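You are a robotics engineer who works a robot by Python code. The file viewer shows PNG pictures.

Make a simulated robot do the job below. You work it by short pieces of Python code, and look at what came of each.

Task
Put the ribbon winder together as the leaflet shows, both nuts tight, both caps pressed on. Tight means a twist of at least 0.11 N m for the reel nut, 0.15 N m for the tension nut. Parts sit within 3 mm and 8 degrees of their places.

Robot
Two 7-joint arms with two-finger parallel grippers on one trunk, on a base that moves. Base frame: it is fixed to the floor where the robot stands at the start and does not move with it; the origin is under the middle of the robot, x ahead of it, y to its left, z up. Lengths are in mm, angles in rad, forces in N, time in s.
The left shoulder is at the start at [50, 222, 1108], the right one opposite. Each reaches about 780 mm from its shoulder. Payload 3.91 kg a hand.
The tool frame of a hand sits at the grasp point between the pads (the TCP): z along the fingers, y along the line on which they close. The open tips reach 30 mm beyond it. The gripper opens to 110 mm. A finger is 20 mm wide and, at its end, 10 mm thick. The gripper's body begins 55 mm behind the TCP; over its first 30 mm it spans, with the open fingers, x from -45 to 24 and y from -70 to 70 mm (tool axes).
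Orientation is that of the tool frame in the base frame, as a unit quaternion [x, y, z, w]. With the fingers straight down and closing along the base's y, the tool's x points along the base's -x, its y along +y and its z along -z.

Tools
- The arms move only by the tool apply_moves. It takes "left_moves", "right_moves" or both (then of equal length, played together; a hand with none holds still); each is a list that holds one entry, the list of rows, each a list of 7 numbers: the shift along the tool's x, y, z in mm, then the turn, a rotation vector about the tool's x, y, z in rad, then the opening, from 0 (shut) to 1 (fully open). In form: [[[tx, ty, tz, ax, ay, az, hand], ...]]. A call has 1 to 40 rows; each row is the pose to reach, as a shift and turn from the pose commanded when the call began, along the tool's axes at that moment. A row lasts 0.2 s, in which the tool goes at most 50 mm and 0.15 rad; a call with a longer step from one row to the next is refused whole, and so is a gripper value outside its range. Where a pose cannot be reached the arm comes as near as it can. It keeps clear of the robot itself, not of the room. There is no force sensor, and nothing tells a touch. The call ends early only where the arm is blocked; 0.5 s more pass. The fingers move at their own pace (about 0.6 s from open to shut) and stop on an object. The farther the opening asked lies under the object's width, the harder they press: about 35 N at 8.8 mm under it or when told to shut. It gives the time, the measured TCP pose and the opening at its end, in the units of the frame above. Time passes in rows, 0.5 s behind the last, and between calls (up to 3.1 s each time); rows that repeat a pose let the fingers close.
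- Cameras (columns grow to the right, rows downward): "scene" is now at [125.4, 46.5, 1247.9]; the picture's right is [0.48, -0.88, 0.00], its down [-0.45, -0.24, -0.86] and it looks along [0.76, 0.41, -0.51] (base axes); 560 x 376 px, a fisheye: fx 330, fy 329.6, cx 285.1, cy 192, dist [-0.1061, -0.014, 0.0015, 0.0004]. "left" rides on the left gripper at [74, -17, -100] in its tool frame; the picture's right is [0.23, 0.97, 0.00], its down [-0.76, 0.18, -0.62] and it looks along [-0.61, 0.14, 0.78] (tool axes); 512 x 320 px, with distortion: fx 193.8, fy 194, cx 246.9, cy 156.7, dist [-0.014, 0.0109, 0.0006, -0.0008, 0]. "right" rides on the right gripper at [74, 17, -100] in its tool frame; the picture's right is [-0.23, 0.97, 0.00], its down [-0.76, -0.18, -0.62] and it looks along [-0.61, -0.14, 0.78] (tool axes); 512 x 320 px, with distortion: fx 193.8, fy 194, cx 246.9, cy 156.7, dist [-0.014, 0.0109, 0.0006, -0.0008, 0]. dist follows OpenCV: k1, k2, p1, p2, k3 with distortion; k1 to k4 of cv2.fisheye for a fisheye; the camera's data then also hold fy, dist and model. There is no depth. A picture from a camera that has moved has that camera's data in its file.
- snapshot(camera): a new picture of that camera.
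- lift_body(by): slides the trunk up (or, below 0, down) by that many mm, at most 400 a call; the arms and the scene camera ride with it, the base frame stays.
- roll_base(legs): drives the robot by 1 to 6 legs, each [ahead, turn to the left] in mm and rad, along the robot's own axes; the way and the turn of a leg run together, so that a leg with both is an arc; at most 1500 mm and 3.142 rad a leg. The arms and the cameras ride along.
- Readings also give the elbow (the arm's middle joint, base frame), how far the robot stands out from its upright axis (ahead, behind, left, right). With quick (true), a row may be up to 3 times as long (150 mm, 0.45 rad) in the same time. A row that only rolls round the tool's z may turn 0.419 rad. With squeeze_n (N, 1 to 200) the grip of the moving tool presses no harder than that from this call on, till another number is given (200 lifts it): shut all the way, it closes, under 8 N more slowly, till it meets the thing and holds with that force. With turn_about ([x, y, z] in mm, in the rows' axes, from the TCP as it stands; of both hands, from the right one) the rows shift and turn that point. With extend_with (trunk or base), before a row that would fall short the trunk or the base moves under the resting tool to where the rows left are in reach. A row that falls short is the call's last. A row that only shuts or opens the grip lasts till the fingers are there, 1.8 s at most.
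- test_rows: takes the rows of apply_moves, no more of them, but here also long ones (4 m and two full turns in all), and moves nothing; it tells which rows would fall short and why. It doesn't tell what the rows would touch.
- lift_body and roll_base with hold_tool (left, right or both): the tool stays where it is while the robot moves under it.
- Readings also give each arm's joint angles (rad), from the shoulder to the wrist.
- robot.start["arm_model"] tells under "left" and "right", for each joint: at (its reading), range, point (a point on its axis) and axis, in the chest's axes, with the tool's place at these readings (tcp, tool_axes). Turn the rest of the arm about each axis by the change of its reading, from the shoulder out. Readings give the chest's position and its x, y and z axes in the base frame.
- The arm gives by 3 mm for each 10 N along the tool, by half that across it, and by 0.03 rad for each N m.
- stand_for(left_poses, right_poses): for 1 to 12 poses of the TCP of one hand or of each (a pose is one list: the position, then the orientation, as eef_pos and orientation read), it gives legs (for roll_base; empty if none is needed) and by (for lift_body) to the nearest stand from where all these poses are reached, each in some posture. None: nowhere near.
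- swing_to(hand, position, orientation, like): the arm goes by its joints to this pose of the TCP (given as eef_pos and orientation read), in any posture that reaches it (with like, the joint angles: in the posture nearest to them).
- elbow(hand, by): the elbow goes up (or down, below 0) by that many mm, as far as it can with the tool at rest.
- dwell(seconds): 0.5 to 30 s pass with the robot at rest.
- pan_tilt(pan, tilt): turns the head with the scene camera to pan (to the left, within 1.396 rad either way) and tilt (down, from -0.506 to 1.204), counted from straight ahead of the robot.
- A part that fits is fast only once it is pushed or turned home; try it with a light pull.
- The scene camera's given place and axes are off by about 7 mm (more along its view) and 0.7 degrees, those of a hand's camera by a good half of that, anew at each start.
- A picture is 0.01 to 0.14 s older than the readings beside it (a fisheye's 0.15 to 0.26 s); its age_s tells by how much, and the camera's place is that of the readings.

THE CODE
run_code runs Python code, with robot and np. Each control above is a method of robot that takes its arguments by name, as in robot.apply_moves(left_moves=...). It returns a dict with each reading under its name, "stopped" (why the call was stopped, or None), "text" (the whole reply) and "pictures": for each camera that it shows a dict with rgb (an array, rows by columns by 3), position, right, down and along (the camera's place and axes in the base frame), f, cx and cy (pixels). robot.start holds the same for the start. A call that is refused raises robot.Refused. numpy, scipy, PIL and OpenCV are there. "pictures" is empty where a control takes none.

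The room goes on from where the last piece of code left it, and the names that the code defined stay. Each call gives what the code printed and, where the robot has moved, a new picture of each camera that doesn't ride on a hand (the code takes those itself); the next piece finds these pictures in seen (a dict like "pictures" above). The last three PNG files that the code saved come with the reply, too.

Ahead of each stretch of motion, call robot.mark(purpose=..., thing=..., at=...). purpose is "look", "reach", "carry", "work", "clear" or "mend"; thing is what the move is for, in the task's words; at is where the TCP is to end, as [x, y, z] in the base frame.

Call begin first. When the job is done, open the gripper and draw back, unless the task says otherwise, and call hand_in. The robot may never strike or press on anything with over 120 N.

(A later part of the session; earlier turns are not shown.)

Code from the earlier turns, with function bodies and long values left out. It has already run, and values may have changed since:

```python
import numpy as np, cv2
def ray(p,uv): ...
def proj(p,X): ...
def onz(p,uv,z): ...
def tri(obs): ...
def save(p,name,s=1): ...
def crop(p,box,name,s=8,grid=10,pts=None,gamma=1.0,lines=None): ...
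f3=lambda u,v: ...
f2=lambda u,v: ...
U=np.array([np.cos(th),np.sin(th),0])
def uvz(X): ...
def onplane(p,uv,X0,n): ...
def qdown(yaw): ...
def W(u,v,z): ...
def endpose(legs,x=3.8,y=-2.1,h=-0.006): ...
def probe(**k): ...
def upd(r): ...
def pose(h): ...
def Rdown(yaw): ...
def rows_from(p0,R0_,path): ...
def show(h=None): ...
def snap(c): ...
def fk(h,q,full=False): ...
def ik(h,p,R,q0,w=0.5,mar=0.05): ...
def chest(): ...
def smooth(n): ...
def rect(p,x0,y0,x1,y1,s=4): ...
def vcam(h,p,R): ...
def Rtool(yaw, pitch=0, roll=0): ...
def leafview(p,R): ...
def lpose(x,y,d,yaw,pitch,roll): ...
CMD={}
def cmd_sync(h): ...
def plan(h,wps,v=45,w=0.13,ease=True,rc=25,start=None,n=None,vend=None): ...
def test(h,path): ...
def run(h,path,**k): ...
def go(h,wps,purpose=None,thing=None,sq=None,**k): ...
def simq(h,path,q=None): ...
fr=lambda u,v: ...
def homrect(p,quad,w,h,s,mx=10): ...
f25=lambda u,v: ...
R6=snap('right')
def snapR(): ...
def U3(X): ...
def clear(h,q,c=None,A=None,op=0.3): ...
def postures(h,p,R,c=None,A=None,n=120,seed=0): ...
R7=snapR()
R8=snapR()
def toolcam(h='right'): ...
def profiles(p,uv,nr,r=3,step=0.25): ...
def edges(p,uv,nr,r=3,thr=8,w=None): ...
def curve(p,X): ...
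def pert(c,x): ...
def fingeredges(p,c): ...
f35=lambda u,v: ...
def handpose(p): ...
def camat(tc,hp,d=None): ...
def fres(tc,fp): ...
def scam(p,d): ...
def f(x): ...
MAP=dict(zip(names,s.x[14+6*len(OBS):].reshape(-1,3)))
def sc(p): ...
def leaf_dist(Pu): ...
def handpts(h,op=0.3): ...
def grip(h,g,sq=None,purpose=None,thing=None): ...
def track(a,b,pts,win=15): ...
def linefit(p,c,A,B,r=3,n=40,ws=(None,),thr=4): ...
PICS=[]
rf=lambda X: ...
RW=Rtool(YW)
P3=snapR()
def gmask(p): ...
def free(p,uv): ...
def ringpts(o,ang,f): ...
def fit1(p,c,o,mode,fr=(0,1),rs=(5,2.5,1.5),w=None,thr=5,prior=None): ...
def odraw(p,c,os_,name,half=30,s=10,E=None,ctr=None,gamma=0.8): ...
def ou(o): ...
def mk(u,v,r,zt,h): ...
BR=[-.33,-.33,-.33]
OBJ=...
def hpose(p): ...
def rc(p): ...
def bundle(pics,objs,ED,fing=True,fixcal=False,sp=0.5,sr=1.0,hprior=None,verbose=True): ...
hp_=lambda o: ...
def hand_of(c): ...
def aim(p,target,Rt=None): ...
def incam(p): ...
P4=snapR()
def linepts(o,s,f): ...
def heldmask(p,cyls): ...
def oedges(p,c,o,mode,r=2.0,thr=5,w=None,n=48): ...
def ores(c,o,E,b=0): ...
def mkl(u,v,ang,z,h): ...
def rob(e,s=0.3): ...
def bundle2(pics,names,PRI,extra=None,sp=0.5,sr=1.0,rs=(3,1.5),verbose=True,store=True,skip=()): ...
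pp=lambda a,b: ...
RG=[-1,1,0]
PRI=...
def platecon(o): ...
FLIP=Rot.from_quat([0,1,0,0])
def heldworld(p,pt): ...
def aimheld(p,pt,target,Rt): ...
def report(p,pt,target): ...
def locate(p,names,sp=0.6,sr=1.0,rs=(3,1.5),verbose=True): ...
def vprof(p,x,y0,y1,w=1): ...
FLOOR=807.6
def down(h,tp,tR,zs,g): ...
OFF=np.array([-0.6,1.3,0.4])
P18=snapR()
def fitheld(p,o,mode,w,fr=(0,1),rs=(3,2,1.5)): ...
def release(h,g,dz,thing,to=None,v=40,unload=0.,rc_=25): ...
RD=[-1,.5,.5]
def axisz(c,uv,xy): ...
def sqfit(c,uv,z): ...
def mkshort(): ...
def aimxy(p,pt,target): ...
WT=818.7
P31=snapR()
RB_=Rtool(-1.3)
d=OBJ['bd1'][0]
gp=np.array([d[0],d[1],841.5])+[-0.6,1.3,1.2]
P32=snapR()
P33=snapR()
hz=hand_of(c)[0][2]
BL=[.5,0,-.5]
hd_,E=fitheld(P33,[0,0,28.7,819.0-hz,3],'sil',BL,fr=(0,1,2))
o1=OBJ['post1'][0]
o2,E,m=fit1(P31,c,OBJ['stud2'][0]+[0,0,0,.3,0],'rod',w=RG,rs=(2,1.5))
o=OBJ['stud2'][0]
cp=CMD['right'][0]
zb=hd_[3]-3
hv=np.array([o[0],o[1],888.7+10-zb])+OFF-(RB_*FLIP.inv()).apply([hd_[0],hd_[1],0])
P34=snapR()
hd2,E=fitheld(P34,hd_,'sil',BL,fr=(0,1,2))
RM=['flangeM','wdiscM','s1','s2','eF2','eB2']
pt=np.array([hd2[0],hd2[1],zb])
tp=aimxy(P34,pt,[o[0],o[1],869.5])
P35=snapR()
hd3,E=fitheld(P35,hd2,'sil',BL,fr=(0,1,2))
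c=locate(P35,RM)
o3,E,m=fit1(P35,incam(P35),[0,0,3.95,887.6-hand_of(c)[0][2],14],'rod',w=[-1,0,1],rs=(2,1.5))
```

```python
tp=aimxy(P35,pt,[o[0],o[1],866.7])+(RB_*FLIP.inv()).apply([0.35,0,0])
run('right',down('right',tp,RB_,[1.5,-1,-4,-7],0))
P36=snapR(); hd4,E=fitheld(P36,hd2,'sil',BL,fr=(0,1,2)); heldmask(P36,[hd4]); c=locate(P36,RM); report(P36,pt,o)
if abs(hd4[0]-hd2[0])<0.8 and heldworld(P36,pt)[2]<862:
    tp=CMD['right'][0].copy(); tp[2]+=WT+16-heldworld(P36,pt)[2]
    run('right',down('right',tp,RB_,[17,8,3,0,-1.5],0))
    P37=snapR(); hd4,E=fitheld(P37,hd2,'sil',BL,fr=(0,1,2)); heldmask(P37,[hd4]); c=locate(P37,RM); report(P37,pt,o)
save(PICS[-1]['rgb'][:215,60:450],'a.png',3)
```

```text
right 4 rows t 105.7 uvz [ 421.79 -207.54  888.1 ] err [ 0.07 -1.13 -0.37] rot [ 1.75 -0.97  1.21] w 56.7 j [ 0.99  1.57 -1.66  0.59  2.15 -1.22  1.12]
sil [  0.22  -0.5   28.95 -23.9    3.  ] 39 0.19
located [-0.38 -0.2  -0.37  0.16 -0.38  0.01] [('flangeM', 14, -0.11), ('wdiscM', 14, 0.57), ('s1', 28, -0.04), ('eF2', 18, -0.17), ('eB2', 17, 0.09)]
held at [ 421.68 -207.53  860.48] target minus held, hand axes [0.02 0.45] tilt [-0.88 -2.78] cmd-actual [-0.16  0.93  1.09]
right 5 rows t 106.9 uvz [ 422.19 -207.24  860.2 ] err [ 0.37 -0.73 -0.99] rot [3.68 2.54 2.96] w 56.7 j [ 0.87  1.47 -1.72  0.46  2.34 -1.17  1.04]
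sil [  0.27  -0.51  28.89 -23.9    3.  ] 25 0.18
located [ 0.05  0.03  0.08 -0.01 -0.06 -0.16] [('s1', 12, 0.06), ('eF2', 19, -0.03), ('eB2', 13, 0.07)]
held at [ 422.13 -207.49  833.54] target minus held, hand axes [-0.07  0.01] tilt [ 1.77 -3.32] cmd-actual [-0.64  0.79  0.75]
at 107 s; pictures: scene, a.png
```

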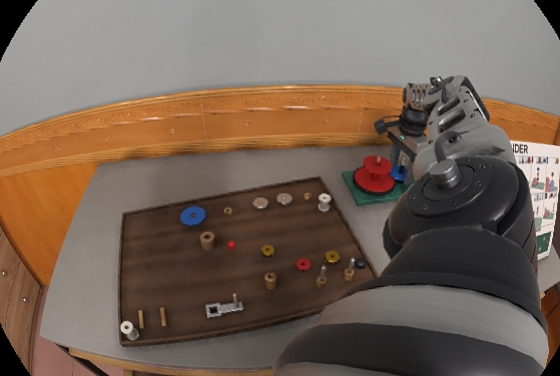

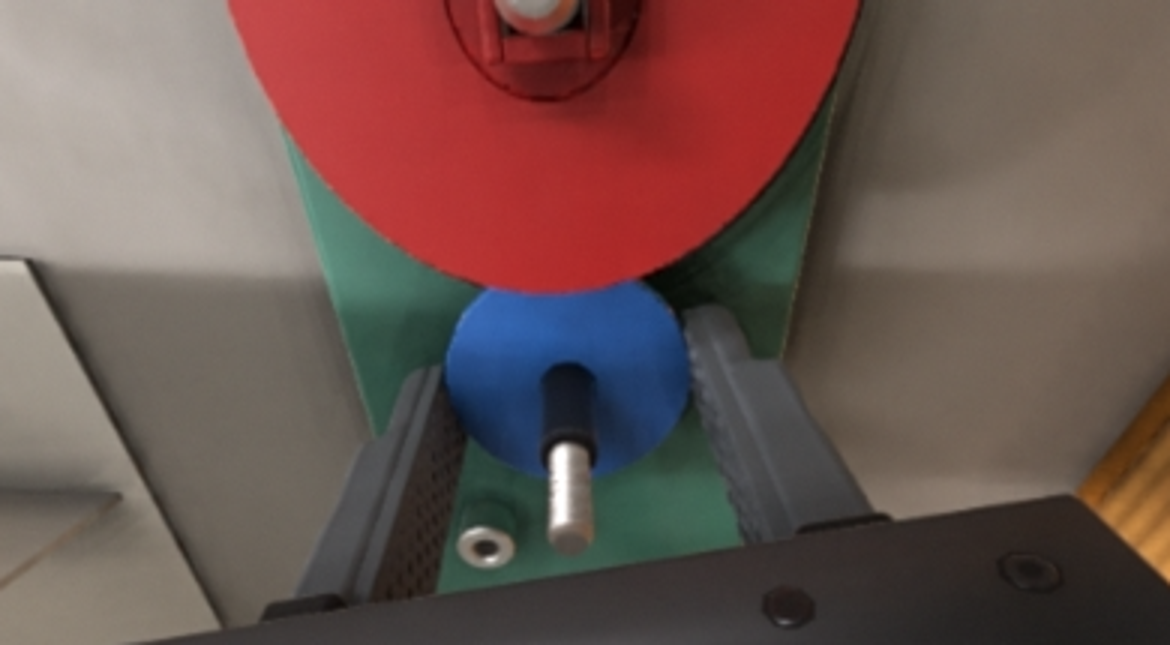

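```python
release('right',0.61,75,'blue disc',to=[(W(412,-175,955),RB_,0.55)])
P38=snapR()
d=OBJ['core'][0]; OFF=np.array([-0.6,1.3,0.9])
gp=np.array([d[0],d[1],845.5])+OFF
go('right',[(W(290,180,940),RB_,0.45),(gp+[0,0,50],RB_,0.43),(gp,RB_,0.42)],'reach','wooden core',rc=40)
P39=snapR(); c=locate(P39,['bd2','core','nutT','handle']); report(P39,np.array([0,0,-30.]),d)
save(np.vstack([P38['rgb'][:215,60:450],P39['rgb'][:215,60:450]]),'a.png',3)
```

```text
right 7 rows t 109.0 uvz [ 410.66 -177.07  953.9 ] err [-0.69 -2.36 -1.1 ] rot [-2.72 -0.78  2.96] w 59.9 j [ 1.09  1.74 -1.43  0.93  1.84 -1.35  1.36]
right 13 rows t 112.0 uvz [257.4  256.12 845.4 ] err [ 0.6 -1.2 -1. ] rot [ 1.93  3.5  -1.51] w 46.3 j [ 1.02  1.07 -1.32  1.58  1.31 -1.33  2.71]
located [-0.02 -1.16  0.2  -0.18  0.42 -0.  ] [('bd2', 52, -0.54), ('core', 51, 0.08)]
held at [257.51 255.39 815.27] target minus held, hand axes [-0.65  0.03] tilt [ 3.07 -1.62] cmd-actual [-1.01  1.92  1.14]
at 112 s; pictures: scene, a.png
```

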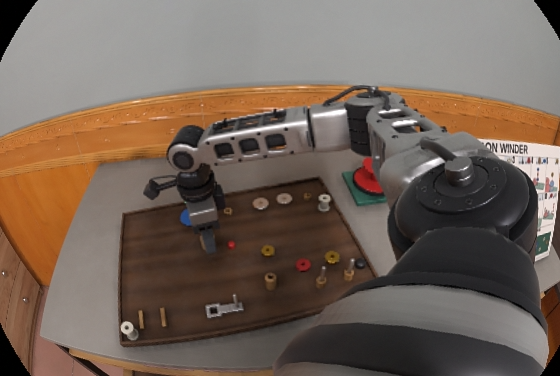

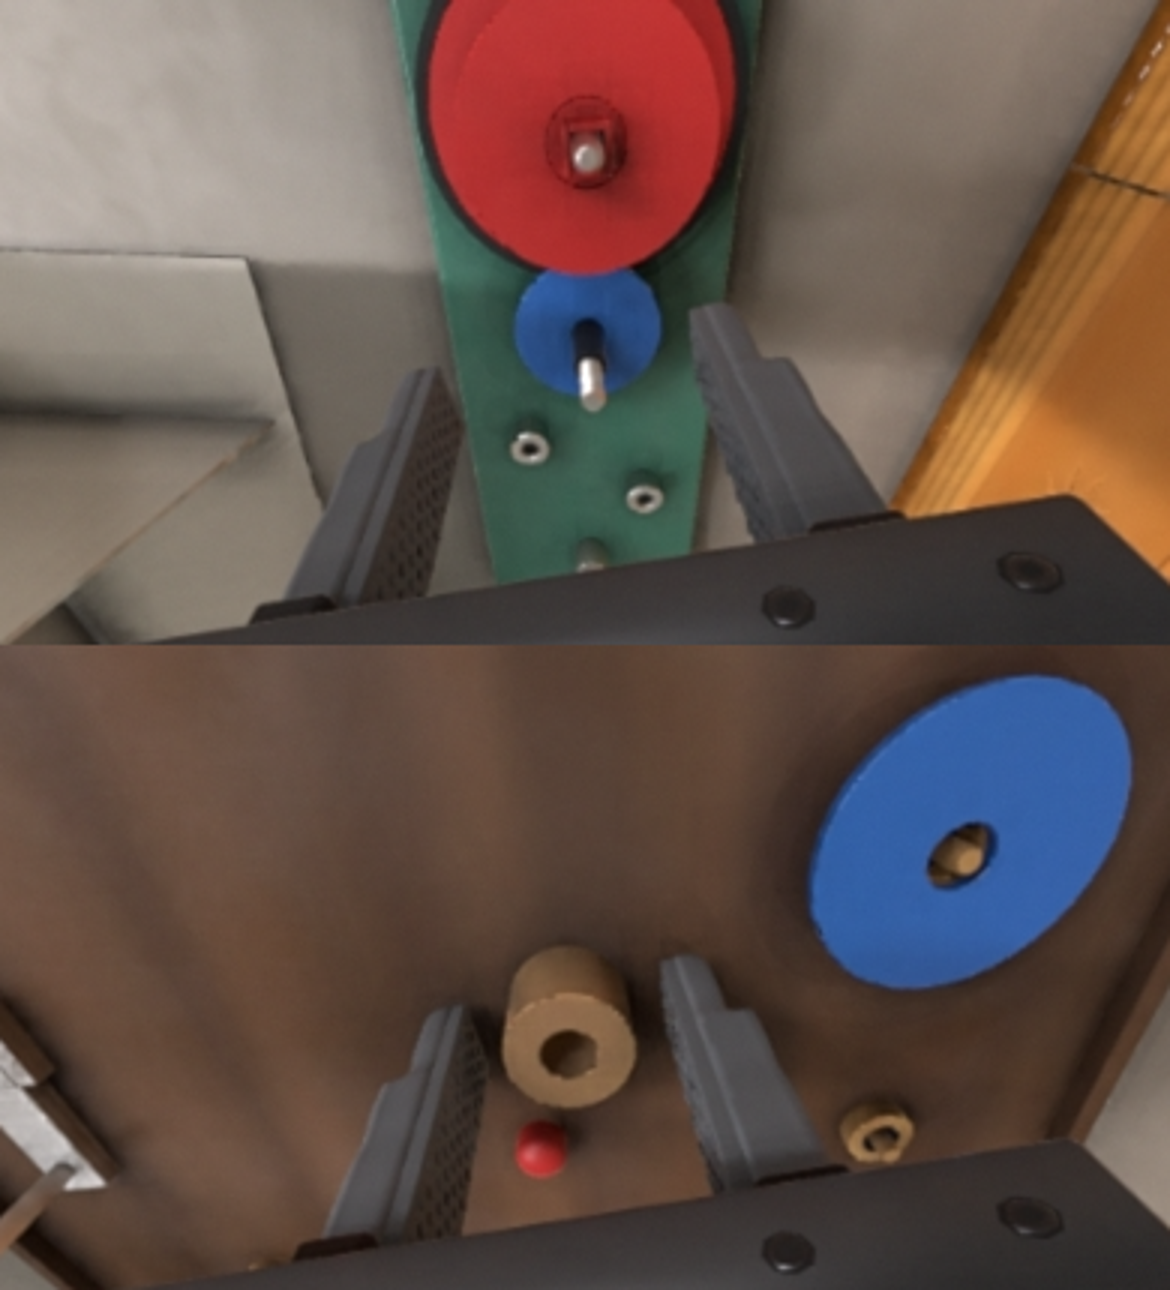

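```python
grip('right',0.0,sq=25)
P40=snapR(); c=locate(P40,['bd2','core']); hz=hand_of(c)[0][2]; zb=FLOOR-hz; print(hz)
hc,E=fitheld(P40,[0,0,15,zb+25.3,25.3],'sil',BR,fr=(0,1))
c=locate(P38,['eF2','eB2','s1','s2','wdiscM','flangeM'])
OBJ['bdM']=(np.r_[OBJ['stud2'][0][:2],28.9,WT+19,3],'far',BL)
for n,w in(('bdM',[0,.5,-.5]),('stud2',[-1,0,1])):
    o2,E,m=fit1(P38,c,*OBJ[n][:2],w=w,fr=(0,1),rs=(2,1.5),thr=3); print(n,ou(o2),m)
    if n=='bdM': OBJ[n]=(o2,'far',w)
o=OBJ['stud2'][0]; o[:2]=W(422.2,-207.9,0)[:2]; cp=CMD['right'][0]
hv=np.array([o[0],o[1],888.7+10-zb])+OFF-(RB_*FLIP.inv()).apply([hc[0],hc[1],0])
go('right',[(cp+[0,0,100],None,0),(W(395,-90,968),None,0),(hv+[0,0,25],None,0),(hv,None,0)],'carry','wooden core',rc=40)
P41=snapR()
hc2,E=fitheld(P41,hc,'sil',[-1,.3,.5],fr=(0,1)); heldmask(P41,[hc2])
c=locate(P41,RM); pt=np.array([hc2[0],hc2[1],zb]); report(P41,pt,o)
save(np.hstack([np.array(odraw(P41,c,[o,OBJ['bdM'][0]],None,half=60,s=6,ctr=(249,105))),np.array(odraw(P41,incam(P41),hc2,None,half=60,s=6,ctr=(249,105)))]),'a.png')
```

```text
right 1 rows t 113.2 uvz [257.31 255.1  846.6 ] err [ 0.8 -2.2  0.2] rot [ 3.68  2.54 -1.51] w 28.2 j [ 1.02  1.07 -1.32  1.58  1.31 -1.34  2.71]
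located [ 0.74 -0.2  -0.92 -0.08  0.14 -0.52] [('bd2', 52, -0.39), ('core', 24, 0.07)]
845.812819763646
sil [ -0.4   -0.46  15.   -12.91  25.3 ] 29 0.32
located [ 0.83  0.47  0.06  0.09 -0.4   0.37] [('eF2', 44, -0.17), ('eB2', 28, 0.04), ('s1', 28, -0.01), ('s2', 28, 0.02), ('wdiscM', 15, 0.0), ('flangeM', 15, 0.05)]
bdM [ 422.24 -206.8    28.9   837.7     3.  ] 0.06721704279630655
stud2 [ 422.35 -207.34    3.98  887.22   20.  ] 0.17641768984770653
right 15 rows t 116.7 uvz [ 421.15 -208.29  936.5 ] err [-0.9  -1.88 -1.31] rot [-3.87 -7.    2.96] w 27.9 j [ 1.04  1.66 -1.48  0.69  1.94 -1.33  1.2 ]
sil [ -0.77   0.28  15.   -12.91  25.3 ] 30 0.37
located [ 0.25  0.1  -0.35  0.05 -0.06 -0.11] [('wdiscM', 12, 0.03), ('s2', 13, -0.05), ('eF2', 30, -0.09), ('eB2', 26, -0.12)]
held at [ 422.1  -207.03  898.28] target minus held, hand axes [ 0.86 -0.14] tilt [-6.24  2.53] cmd-actual [0.4  1.1  1.32]
at 117 s; pictures: scene, a.png
```

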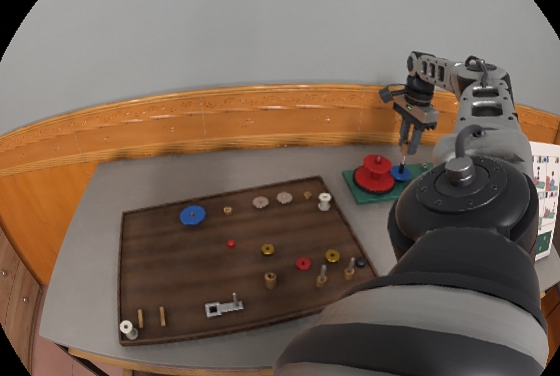

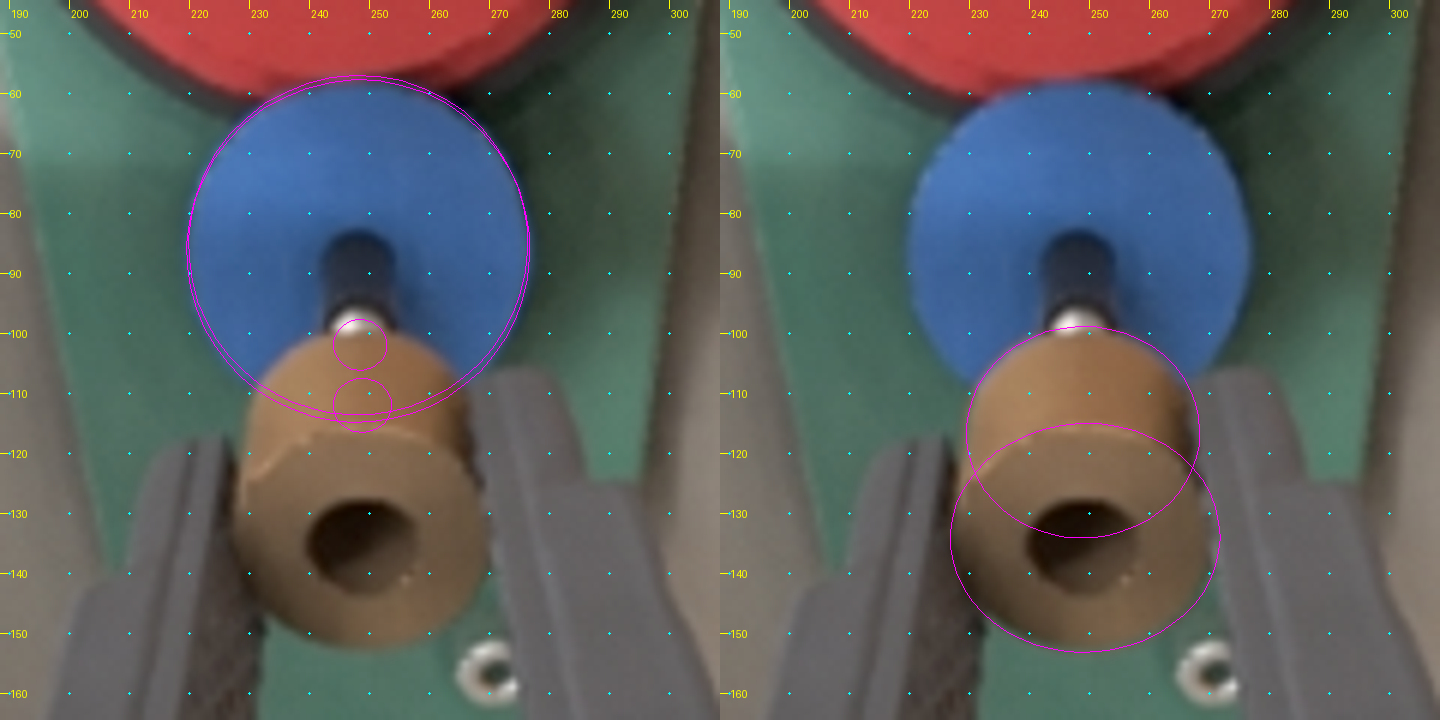

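```python
o[:2]=W(422.25,-207.6,0)[:2]; pt=np.array([-0.6,0,zb]); hc2=np.array([-0.6,0,14.5,zb+25.3,25.3])
tp=aimxy(P41,pt,[o[0],o[1],866.7])
run('right',down('right',tp,RB_,[25,18,9,3,0,-3,-6.5],0))
P42=snapR(); heldmask(P42,[hc2]); c=locate(P42,RM+['bdM']); report(P42,pt,o)
if heldworld(P42,pt)[2]<862:
    tp=CMD['right'][0].copy(); tp[2]+=WT+19-heldworld(P42,pt)[2]
    run('right',down('right',tp,RB_,[14,7,2,-1,-3],0))
    P43=snapR(); heldmask(P43,[hc2]); c=locate(P43,RM); report(P43,pt,o)
save(PICS[-1]['rgb'][:215,60:450],'a.png',3)
```

```text
right 7 rows t 118.5 uvz [ 423.19 -207.75  904.  ] err [ 0.46 -0.57  4.27] rot [ 4.28 -4.65 -3.26] w 28.0 j [ 0.98  1.58 -1.58  0.59  2.1  -1.25  1.13]
located [ 0.3  -0.61 -0.11 -0.15 -0.1   0.04] [('wdiscM', 12, 0.16), ('eF2', 26, -0.12), ('eB2', 22, -0.04)]
held at [ 423.63 -207.45  865.65] target minus held, hand axes [-0.22 -1.37] tilt [-3.57 -4.31] cmd-actual [-0.98  0.83 -4.13]
at 118 s; pictures: scene, a.png
```

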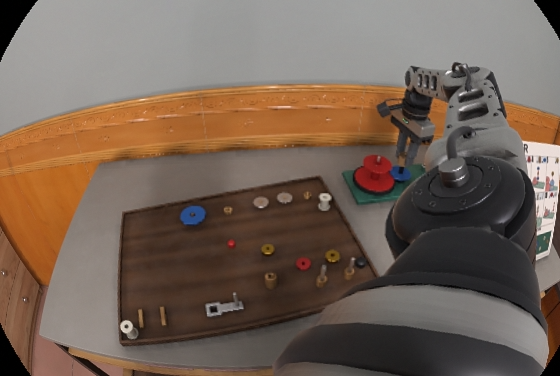

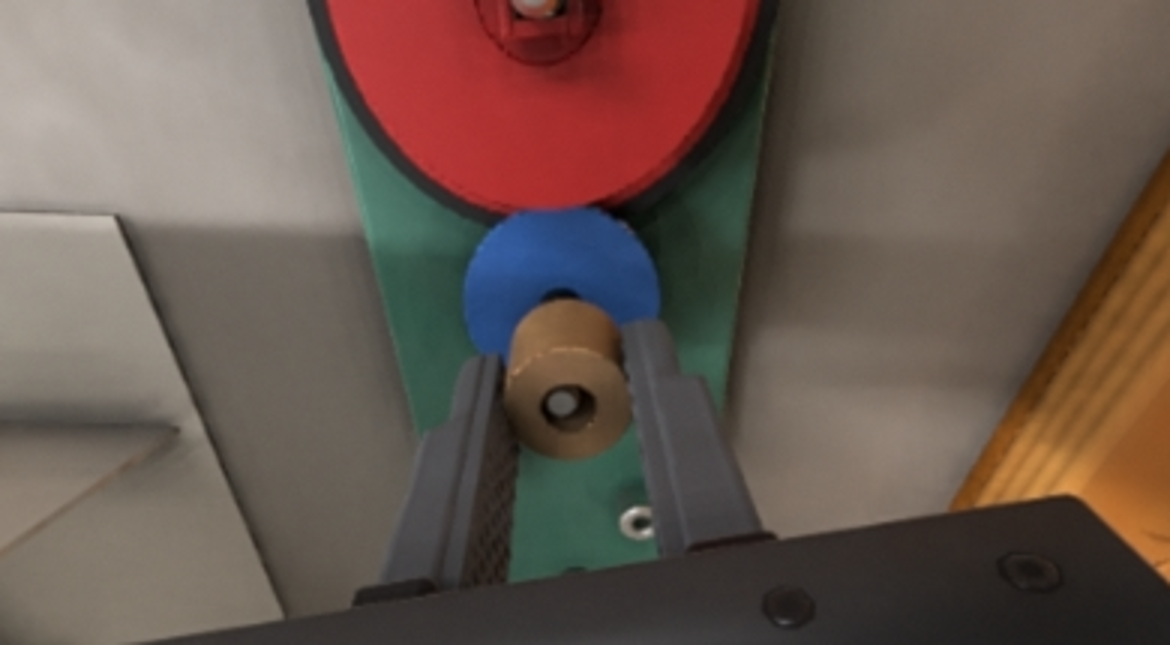

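```python
hz=hand_of(rc(P42))[0][2]; m_=P42.pop('_m')
st,E=fitheld(P42,[-0.8,-1.4,3.3,888.2-hz,0],'top',BR,rs=(2,1.5),fr=(0,1,2)); P42['_m']=m_
d=(RB_*FLIP.inv()).apply([-0.2,-1.35,0]); cp=CMD['right'][0]
tp=cp+d+[0,0,5.3]
robot.mark(purpose='mend',thing='wooden core',at=list(tp-[0,0,6]))
run('right',down('right',tp,RB_,[0.5,0,-2,-4,-6.5],0))
P43=snapR(); heldmask(P43,[hc2]); c=locate(P43,RM+['bdM']); report(P43,pt,o)
crop(P43,(215,95,285,165),'a.png',s=10)
```

```text
top [ -0.51  -1.58   3.14 -15.66   0.  ] 52 0.04
right 5 rows t 119.7 uvz [ 421.7  -207.83  898.1 ] err [ 0.31 -0.52 -0.43] rot [-0.78  2.72 -1.51] w 28.0 j [ 0.96  1.59 -1.59  0.61  2.11 -1.23  1.14]
located [-0.15 -0.06 -0.47 -0.05  0.03  0.11] [('eF2', 25, -0.12), ('eB2', 23, -0.07)]
held at [ 421.58 -206.94  859.73] target minus held, hand axes [0.82 0.47] tilt [0.45 0.42] cmd-actual [-0.27  0.19  0.59]
at 120 s; pictures: scene, a.png
```

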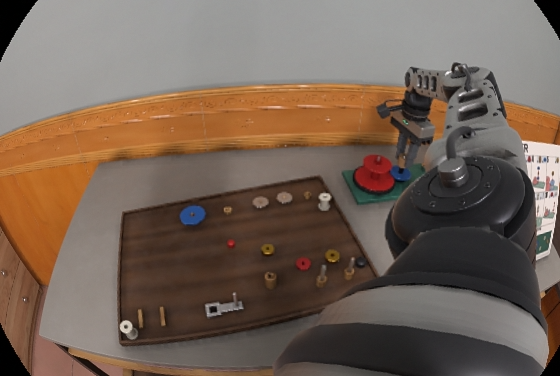

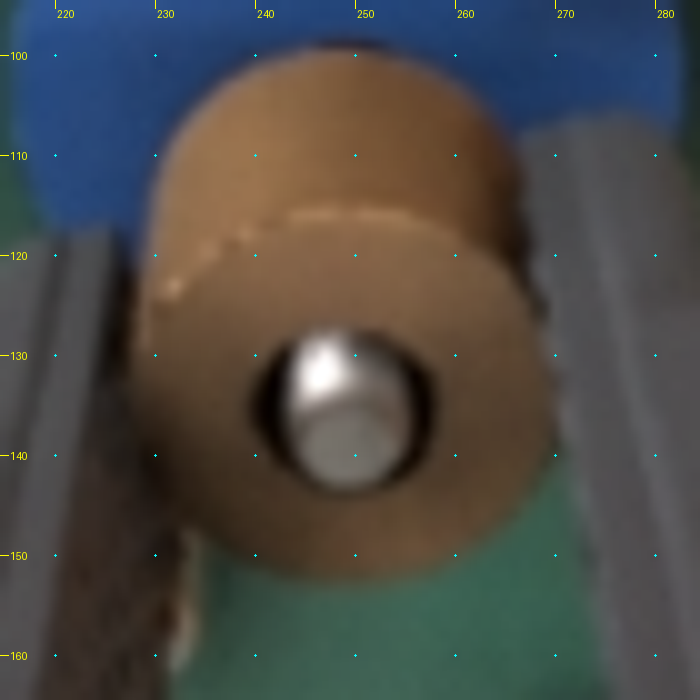

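```python
tp=CMD['right'][0].copy(); tp[2]+=WT+19-heldworld(P43,pt)[2]
robot.mark(purpose='carry',thing='wooden core',at=list(tp))
run('right',down('right',tp,RB_,[14,7,2,-1,-3],0))
P44=snapR(); heldmask(P44,[hc2]); c=locate(P44,RM); report(P44,pt,o)
zc=heldworld(P44,pt)[2]
if zc<840:
    release('right',0.38,62,'wooden core',to=[(W(412,-175,958),RB_,0.55)],unload=1.5)
    P45=snapR()
    R6_=Rtool(-1.1); d=OBJ['bd2'][0]
    gp=np.array([d[0],d[1],842])+OFF
    go('right',[(W(345,220,940),R6_,0.68),(gp+[0,0,55],R6_,0.66),(gp,R6_,0.65)],'reach','blue disc',rc=40)
    P46=snapR(); c=locate(P46,['bd2']); report(P46,np.array([0,0,-30.]),d)
    save(np.vstack([P45['rgb'][:215,60:450],P46['rgb'][:215,60:450]]),'a.png',3)
```

```text
right 5 rows t 120.9 uvz [ 422.09 -209.3   876.5 ] err [ 1.11 -1.82  3.  ] rot [ 3.5  -1.93 -3.26] w 28.0 j [ 0.89  1.53 -1.64  0.54  2.24 -1.19  1.09]
located [-0.5  -0.08  0.07  0.07 -0.26  0.33] [('flangeM', 13, -0.01), ('eF2', 24, -0.12), ('eB2', 24, 0.13)]
held at [ 421.69 -207.99  838.2 ] target minus held, hand axes [-0.22  0.65] tilt [-1.79 -2.34] cmd-actual [-0.59  1.27 -2.91]
right 7 rows t 122.9 uvz [ 410.27 -177.68  957.3 ] err [-0.89 -3.06 -0.7 ] rot [-1.93 -3.5  -1.51] w 60.7 j [ 1.03  1.75 -1.37  0.93  1.85 -1.36  1.37]
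right 14 rows t 126.1 uvz [334.1  297.14 842.4 ] err [-0.28 -1.2  -0.5 ] rot [-5.52  2.36 -1.05] w 71.8 j [ 1.15  0.84 -1.35  1.06  1.38 -1.35  2.22]
located [ 0.35 -1.22 -0.15 -0.03  0.06  0.  ] [('bd2', 52, -0.35)]
held at [334.93 295.89 811.62] target minus held, hand axes [-0.8   0.39] tilt [1.49 4.57] cmd-actual [-0.91  2.01  1.28]
at 126 s; pictures: scene, a.png
```

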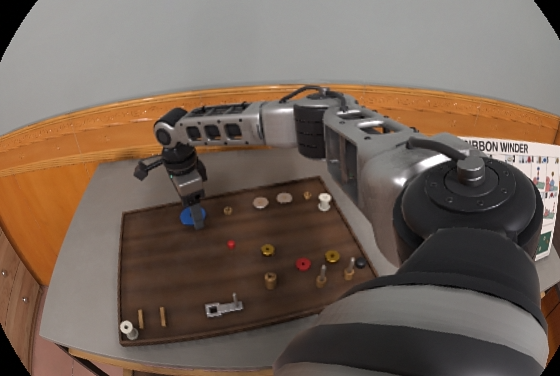

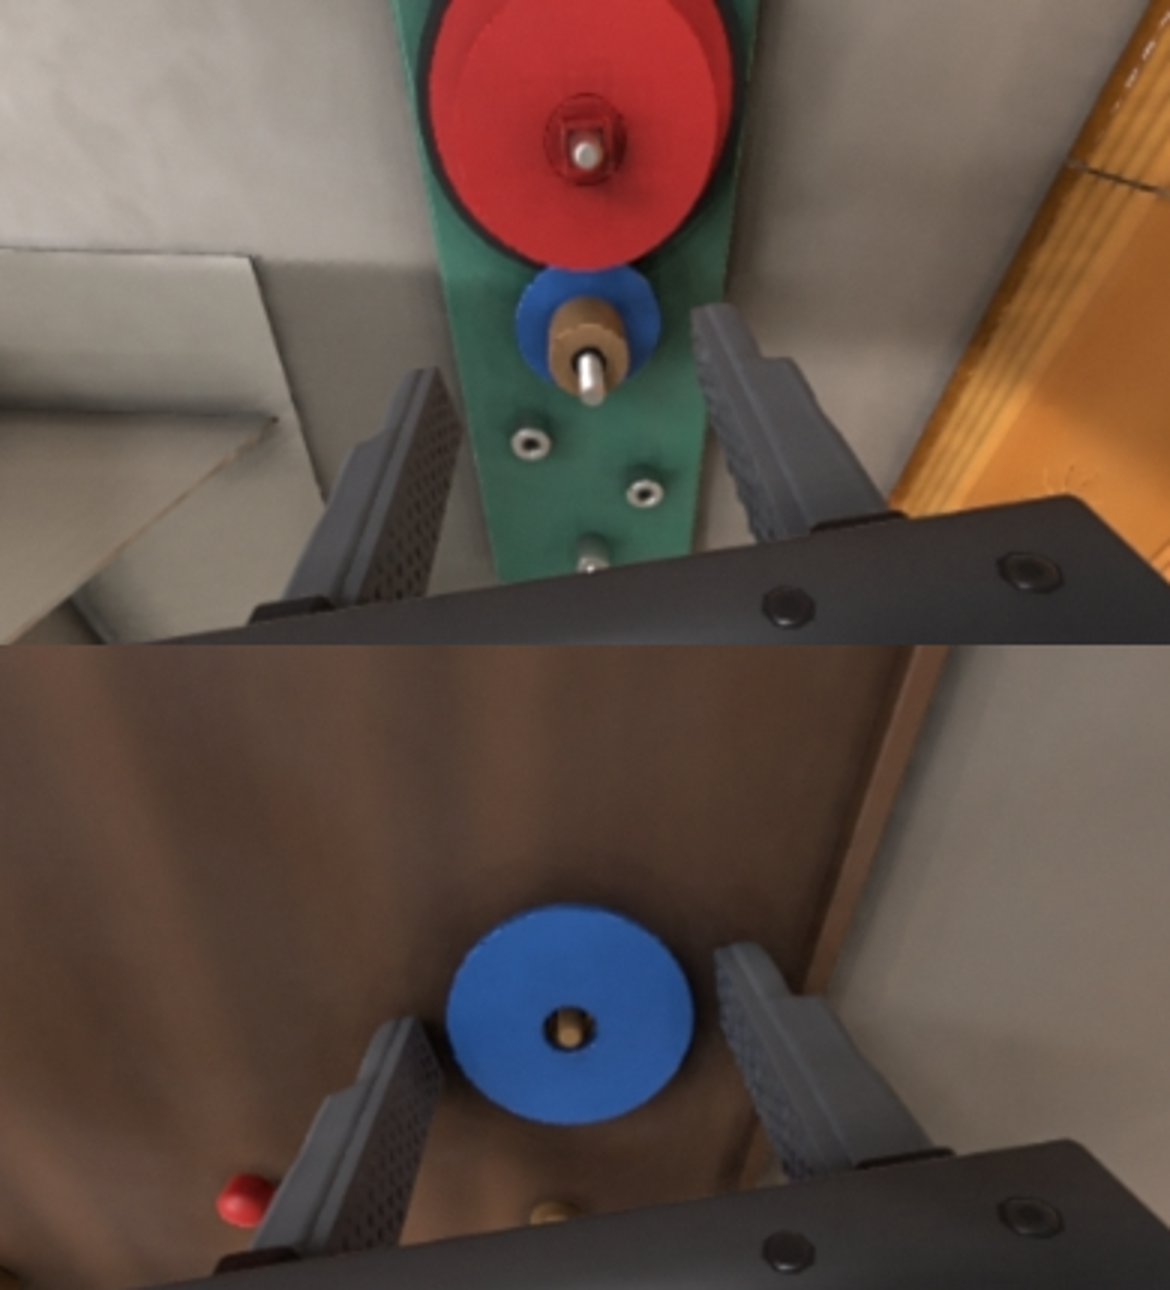

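```python
grip('right',0.0,sq=20)
P47=snapR(); hz=(hpose(P47)[0][2]+hpose(P46)[0][2])/2; print(hz)
hd_,E=fitheld(P47,[0,0,28.9,819.0-hz,3],'sil',BL,fr=(0,1,2))
cp=CMD['right'][0]; zb=hd_[3]-3
hv=np.array([o[0],o[1],888.7+8-zb])+OFF-(RB_*FLIP.inv()).apply([hd_[0],hd_[1],0])
go('right',[(cp+[0,0,100],None,0),(W(400,-90,958),RB_,0),(hv+[0,0,30],None,0),(hv,None,0)],'carry','blue disc',rc=40)
P48=snapR()
hd2,E=fitheld(P48,hd_,'sil',BL,fr=(0,1,2)); heldmask(P48,[hd2])
c=locate(P48,RM); pt=np.array([hd2[0],hd2[1],zb]); report(P48,pt,o)
tp=aimxy(P48,pt,[o[0],o[1],869.5])-0.4*U
run('right',down('right',tp,RB_,[21,13,5,0],0))
P49=snapR(); hd3,E=fitheld(P49,hd2,'sil',BL,fr=(0,1,2))
hz=hpose(P49)[0][2]
st,E=fitheld(P49,[hd3[0],hd3[1],3.95,887.6-hz,14],'rod',[-1,0,1],rs=(2.5,1.5))
heldmask(P49,[hd3]); c=locate(P49,RM); report(P49,pt,o)
odraw(P49,incam(P49),[st,np.r_[hd3[:2],6.1,hd3[3:]]],'a.png',half=30,s=14,ctr=(249,130))
```

```text
right 1 rows t 127.3 uvz [334.07 297.04 842.6 ] err [-0.28 -1.3  -0.3 ] rot [-3.68  1.57 -1.05] w 56.5 j [ 1.15  0.84 -1.35  1.06  1.38 -1.35  2.22]
841.882830661447
sil [ -0.54  -0.14  28.7  -22.88   3.  ] 40 0.11
right 16 rows t 131.0 uvz [ 420.6  -208.02  922.8 ] err [-1.26 -1.79 -0.68] rot [-0.97 -1.75  1.21] w 56.4 j [ 1.02  1.64 -1.52  0.66  2.   -1.3   1.17]
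sil [ -0.66  -0.27  28.55 -22.88   3.  ] 40 0.23
located [ 0.69 -0.26 -0.29 -0.21 -0.39 -0.23] [('s2', 28, 0.08), ('eF2', 28, -0.29), ('eB2', 27, -0.05)]
held at [ 421.56 -207.76  896.63] target minus held, hand axes [0.03 0.71] tilt [-2.03  0.04] cmd-actual [-0.11  1.67  0.97]
right 4 rows t 132.1 uvz [ 423.87 -208.27  894.5 ] err [ 1.71 -1.33 -1.85] rot [-0.97 -1.75  1.21] w 56.4 j [ 0.96  1.58 -1.6   0.6   2.12 -1.23  1.13]
sil [ -0.34  -0.18  28.35 -22.88   3.  ] 40 0.29
rod [-0.75 -0.97  3.95 -7.27 14.  ] 51 0.2
located [-0.41 -0.11 -0.1  -0.12 -0.   -0.03] [('s1', 20, -0.03), ('eF2', 19, -0.13), ('eB2', 19, 0.06)]
held at [ 422.76 -207.14  868.89] target minus held, hand axes [ 0.3  -0.61] tilt [-1.3  -1.61] cmd-actual [-0.87  1.02  1.59]
at 132 s; pictures: scene, a.png
```

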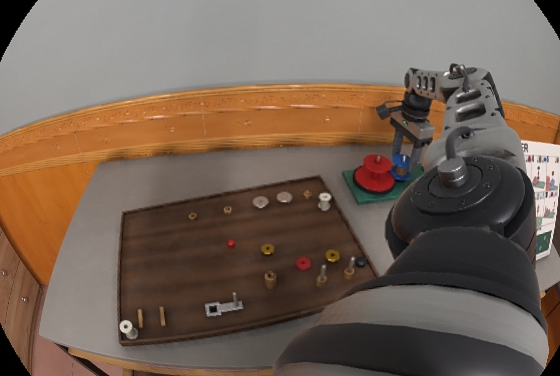

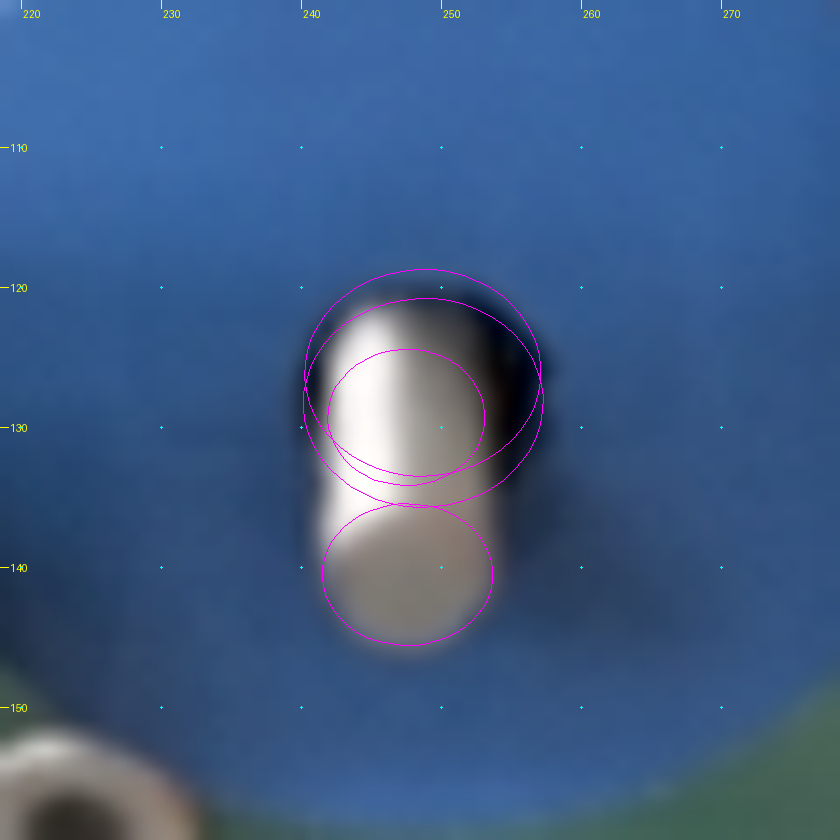

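```python
tp=CMD['right'][0]+(RB_*FLIP.inv()).apply([0,-0.8,0]); tp[2]+=863.5-heldworld(P49,pt)[2]
run('right',down('right',tp,RB_,[4.5,2,0,-2.5],0))
P50=snapR(); hd3,E=fitheld(P50,hd2,'sil',BL,fr=(0,1,2))
hz=hpose(P50)[0][2]
st,E=fitheld(P50,[hd3[0],hd3[1],3.95,887.6-hz,14],'rod',[-1,0,1],rs=(2.5,1.5))
heldmask(P50,[hd3]); c=locate(P50,RM); report(P50,pt,o)
odraw(P50,incam(P50),[st],'a.png',half=45,s=10,ctr=(249,130))
```

```text
right 4 rows t 133.2 uvz [ 423.04 -207.19  891.1 ] err [ 1.28 -0.1   2.63] rot [ 2.54 -3.69  0.25] w 56.4 j [ 0.95  1.57 -1.61  0.59  2.15 -1.21  1.12]
sil [ -0.3   -0.49  28.52 -22.88   3.  ] 39 0.32
rod [-0.2   0.12  3.95 -2.92 14.  ] 56 0.23
located [-0.44 -0.75 -0.05 -0.01 -0.29  0.01] [('flangeM', 14, -0.07), ('wdiscM', 14, 0.71), ('s1', 22, -0.1), ('eF2', 18, -0.18), ('eB2', 17, 0.13)]
held at [ 421.59 -206.87  864.59] target minus held, hand axes [0.88 0.44] tilt [-3.7  -2.08] cmd-actual [-0.28  0.68 -2.01]
at 133 s; pictures: scene, a.png
```

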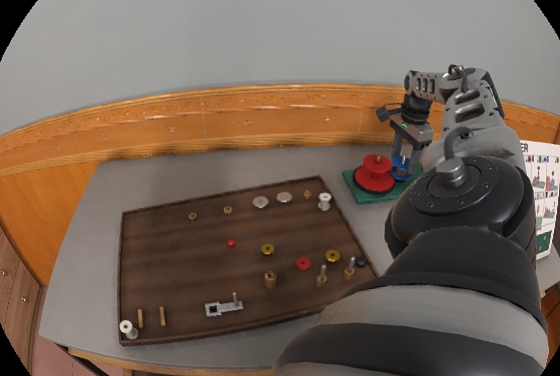

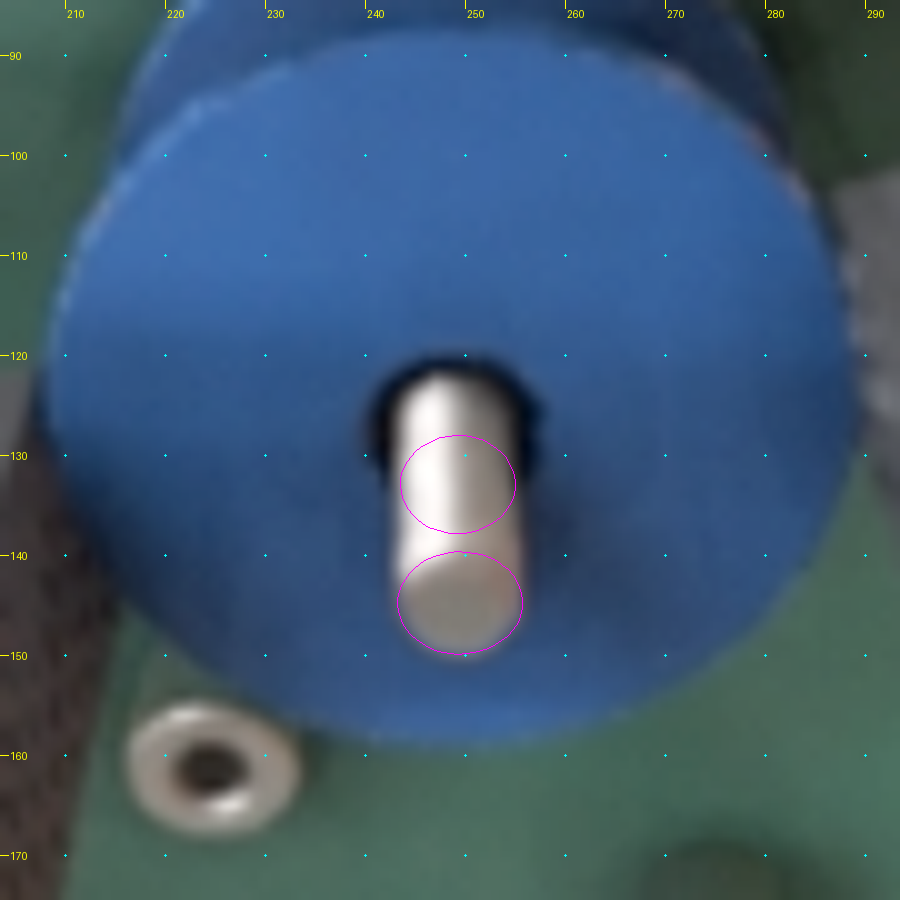

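```python
release('right',0.61,42,'blue disc',to=[(W(412,-175,958),RB_,0.55)],unload=2.0)
P51=snapR()
R7_=Rtool(0.4); d=OBJ['nutR'][0]
gp=np.array([d[0],d[1],840.])+OFF
wps=[(W(300,-20,945),Rtool(-0.3),0.4),(gp+[0,0,70],R7_,0.38),(gp+[0,0,25],R7_,0.37)]
path=plan('right',wps,rc=40); o_=simq('right',path); print([clear('right',x[0]).min() for x in o_],o_[-1])
go('right',wps,'reach','reel nut',rc=40)
P52=snapR()
save(np.vstack([P51['rgb'][:215,60:450],P52['rgb'][:215,60:450]]),'a.png',3.5)
```

```text
right 7 rows t 135.5 uvz [ 412.75 -177.07  957.3 ] err [ 1.31 -1.76 -0.7 ] rot [-0.18 -4.47  1.21] w 60.0 j [ 1.03  1.75 -1.38  0.93  1.85 -1.36  1.36]
[np.float64(64.0), np.float64(65.0), np.float64(66.0), np.float64(69.0), np.float64(72.0), np.float64(77.0), np.float64(83.0), np.float64(89.0), np.float64(93.0), np.float64(97.0), np.float64(101.0), np.float64(105.0), np.float64(110.0), np.float64(114.0), np.float64(106.0), np.float64(99.0)] (array([ 0.94,  1.88, -1.58,  2.15,  1.38, -0.96,  0.84]), np.float64(0.00014434410701055458), array([ 102.89, -197.22, 1223.85]))
right 16 rows t 139.3 uvz [197.97  16.18 864.6 ] err [ 0.23 -1.24 -1.3 ] rot [-0.53 -4.44 -1.32] w 40.8 j [ 1.    1.88 -1.64  2.15  1.35 -0.97  0.84]
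at 139 s; pictures: scene, a.png
```

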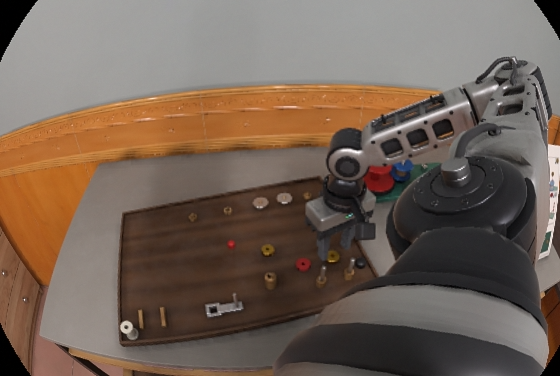

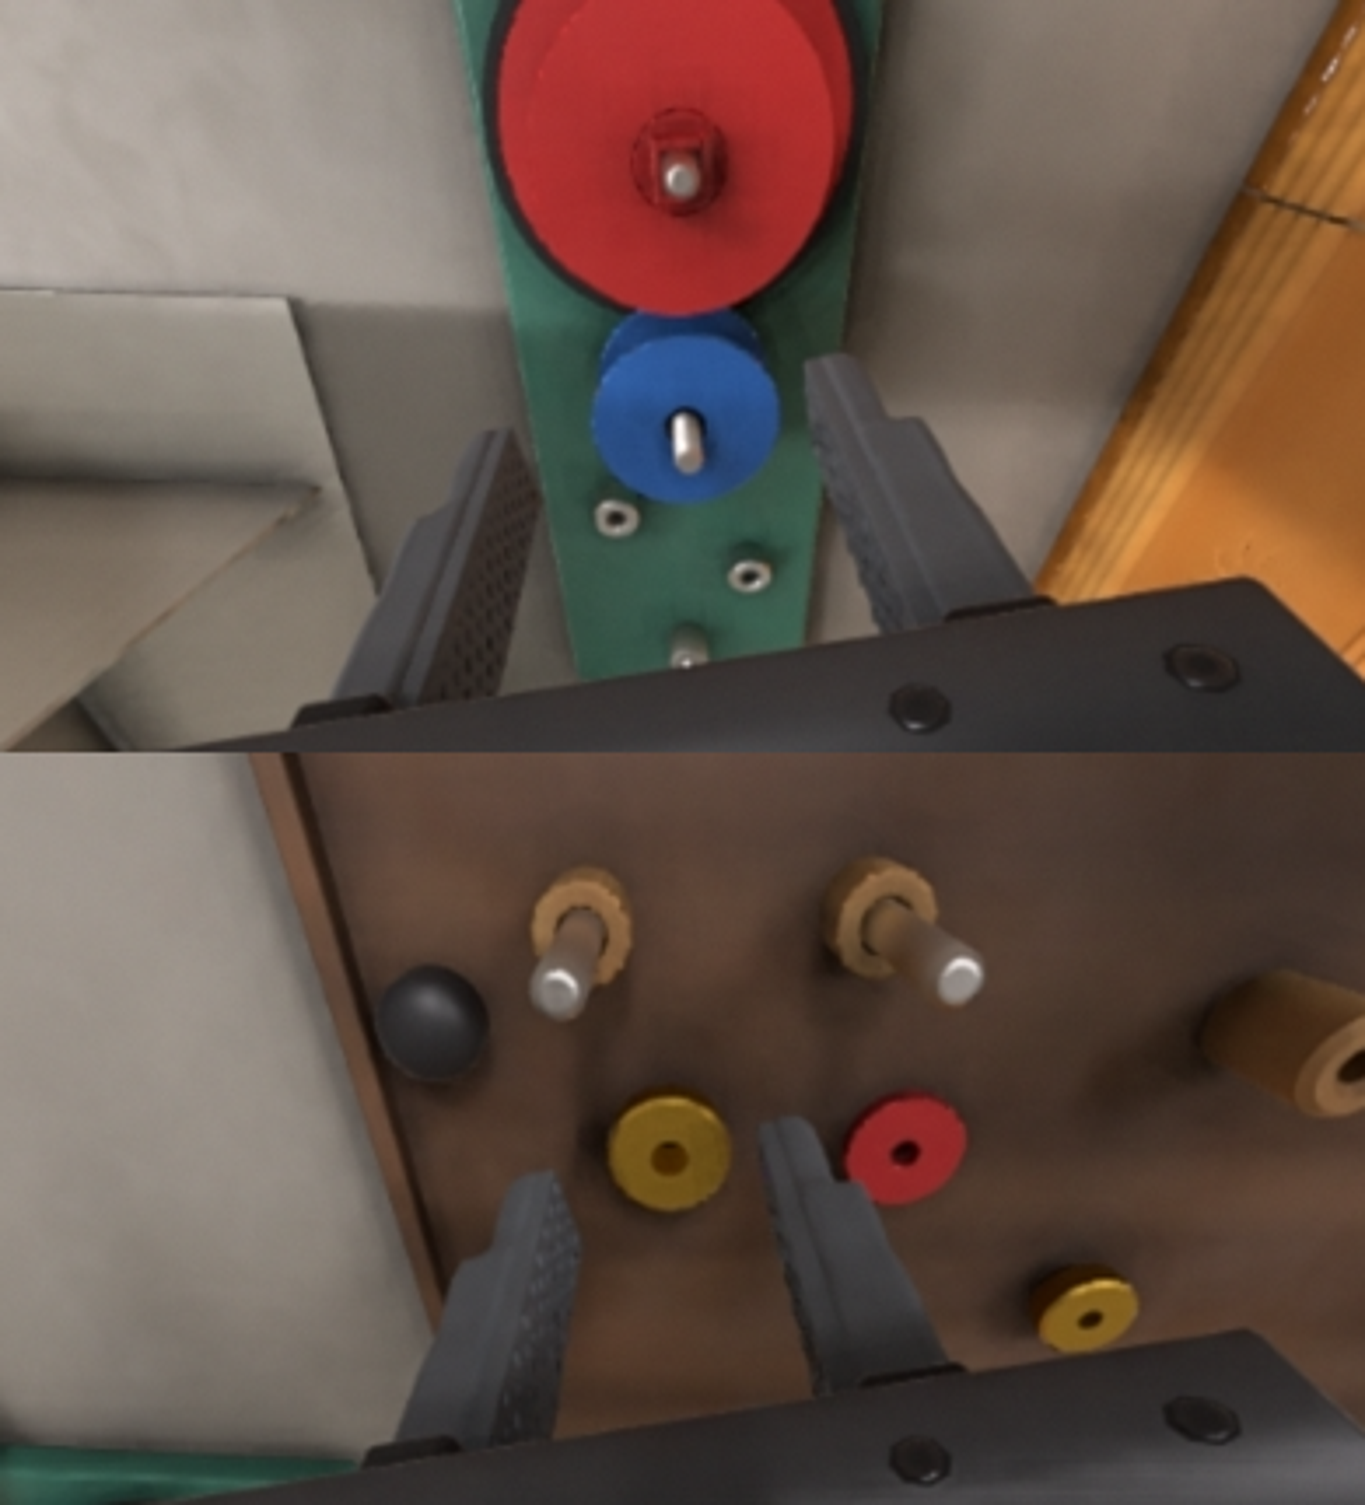

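```python
YL=[0,-.7,.7]
OBJ['nutR']=(OBJ['nutR'][0]*[1,1,1,1,0]+[0,0,0.3,0,7],'far',YL)
OBJ['nutRh']=(np.r_[OBJ['nutR'][0][:2],4,819.4,0],'top',[.5,.5,0])
OBJ['nutT']=(OBJ['nutT'][0],'far',YL); OBJ['nutTh']=(np.r_[OBJ['nutT'][0][:2],3,819.4,0],'top',[.5,.5,0])
c=locate(P52,['pad','handle','nutR','nutT'])
for n,ob in dict(pin2=[(P52,f35(559,992-752.5)),(R8,f35(427,90)),(P3,f35(115,604)),(R7,f35(219,251))],pin1=[(P52,f35(961,977-752.5)),(R7,f35(346,195)),(R6,f3(259,32))],
                 bcap=[(P52,f35(432,1024-752.5)),(R8,f35(511,212)),(P3,f35(393,575)),(R7,f35(282,293))]).items():
    X,e=tri([(rc(p),uv) for p,uv in ob]); MAP[n]=X; print(n,uvz(X),np.round(e,1).tolist())
PRI.update(nutR=(1,1,.5,1.5,.01),nutRh=(1,1,.5,1.5,.01),nutT=(1,1,.5,1.5,.01),nutTh=(1,1,.5,1.5,.01),pad=(1,1,.3,1,1))
cs,Ob,ED2=bundle2([R7,R8,P3,P4,P18,P52],['nutR','nutRh','nutT','nutTh','pad','handle','td1'],PRI,rs=(2,1.5),
   extra=lambda o:[(o[a][k]-o[a+'h'][k])/.1 for a in('nutR','nutT') for k in(0,1)]+[(o[a+'h'][3]-o[a][3]-.3)/.5 for a in('nutR','nutT')])
crop(P32,(95,165,145,215),'a.png',s=14,gamma=.7); crop(P3,(90,100,150,150),'b.png',s=14,gamma=.7)
```

```text
located [-0.83 -1.    1.    0.48  1.02 -1.06] [('pad', 34, -0.23), ('handle', 52, -0.35), ('nutR', 28, -0.58)]
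pin2 [154.46 -18.75 856.89] [[38.6, -8.1], [-6.5, 6.2], [9.8, 6.3], [-6.6, 0.4]]
pin1 [150.9   24.41 828.91] [[2.9, -8.8], [1.9, 2.8], [-0.7, 1.1]]
bcap [179.84 -52.82 808.29] [[42.0, -4.6], [-7.9, 6.3], [4.2, 7.9], [-7.4, 0.0]]
[[ 0.48 -0.1   0.45 -0.09 -0.46  0.59]
 [-0.26  0.27 -0.62  0.24 -0.01 -0.71]
 [-0.47  0.15  0.42 -0.02  0.43  0.11]
 [-0.36 -0.81  0.3  -0.43  0.39  0.11]
 [ 0.27  0.53  0.41  0.09 -0.39  0.09]
 [-0.4  -0.38 -0.07  0.04  0.32 -0.35]]
nutR [198.32  16.5   13.48 821.06   7.    -0.01] [0.17 0.21 0.15 0.28] [(0, 28, 0.12), (1, 28, 0.12), (2, 28, 0.15), (3, 28, 0.13), (4, 28, 0.1), (5, 28, 0.16)]
nutRh [198.32  16.49   4.31 821.48   0.    -0.21] [0.16 0.2  0.11 0.24] [(0, 52, 0.13), (1, 52, 0.07), (2, 52, 0.05), (3, 52, 0.05), (4, 52, 0.08), (5, 52, 0.12)]
nutT [227.01 137.6   11.91 821.06   9.    -0.01] [0.17 0.17 0.14 0.36] [(0, 28, 0.09), (1, 15, 0.09), (4, 28, 0.08)]
nutTh [227.   137.6    3.19 821.53   0.    -0.1 ] [0.17 0.16 0.09 0.24] [(0, 52, 0.04), (1, 33, 0.09), (4, 52, 0.06), (5, 52, 0.06)]
pad [192.35  73.02  13.65 812.2    0.24   0.24] [0.16 0.17 0.09 0.26] [(0, 52, 0.14), (1, 17, 0.07), (2, 52, 0.11), (3, 52, 0.13), (4, 52, 0.08), (5, 40, 0.12)]
handle [151.48 137.13   9.88 836.63  30.     0.07] [0.18 0.18 0.08 0.22] [(0, 52, 0.14), (5, 52, 0.13)]
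td1 [375.09  91.27  16.65 818.53   1.11   0.12] [0.22 0.17 0.07 0.23] [(0, 52, 0.1), (1, 25, 0.09), (2, 52, 0.1), (3, 52, 0.09), (4, 31, 0.12)]
at 139 s; pictures: a.png, b.png
```

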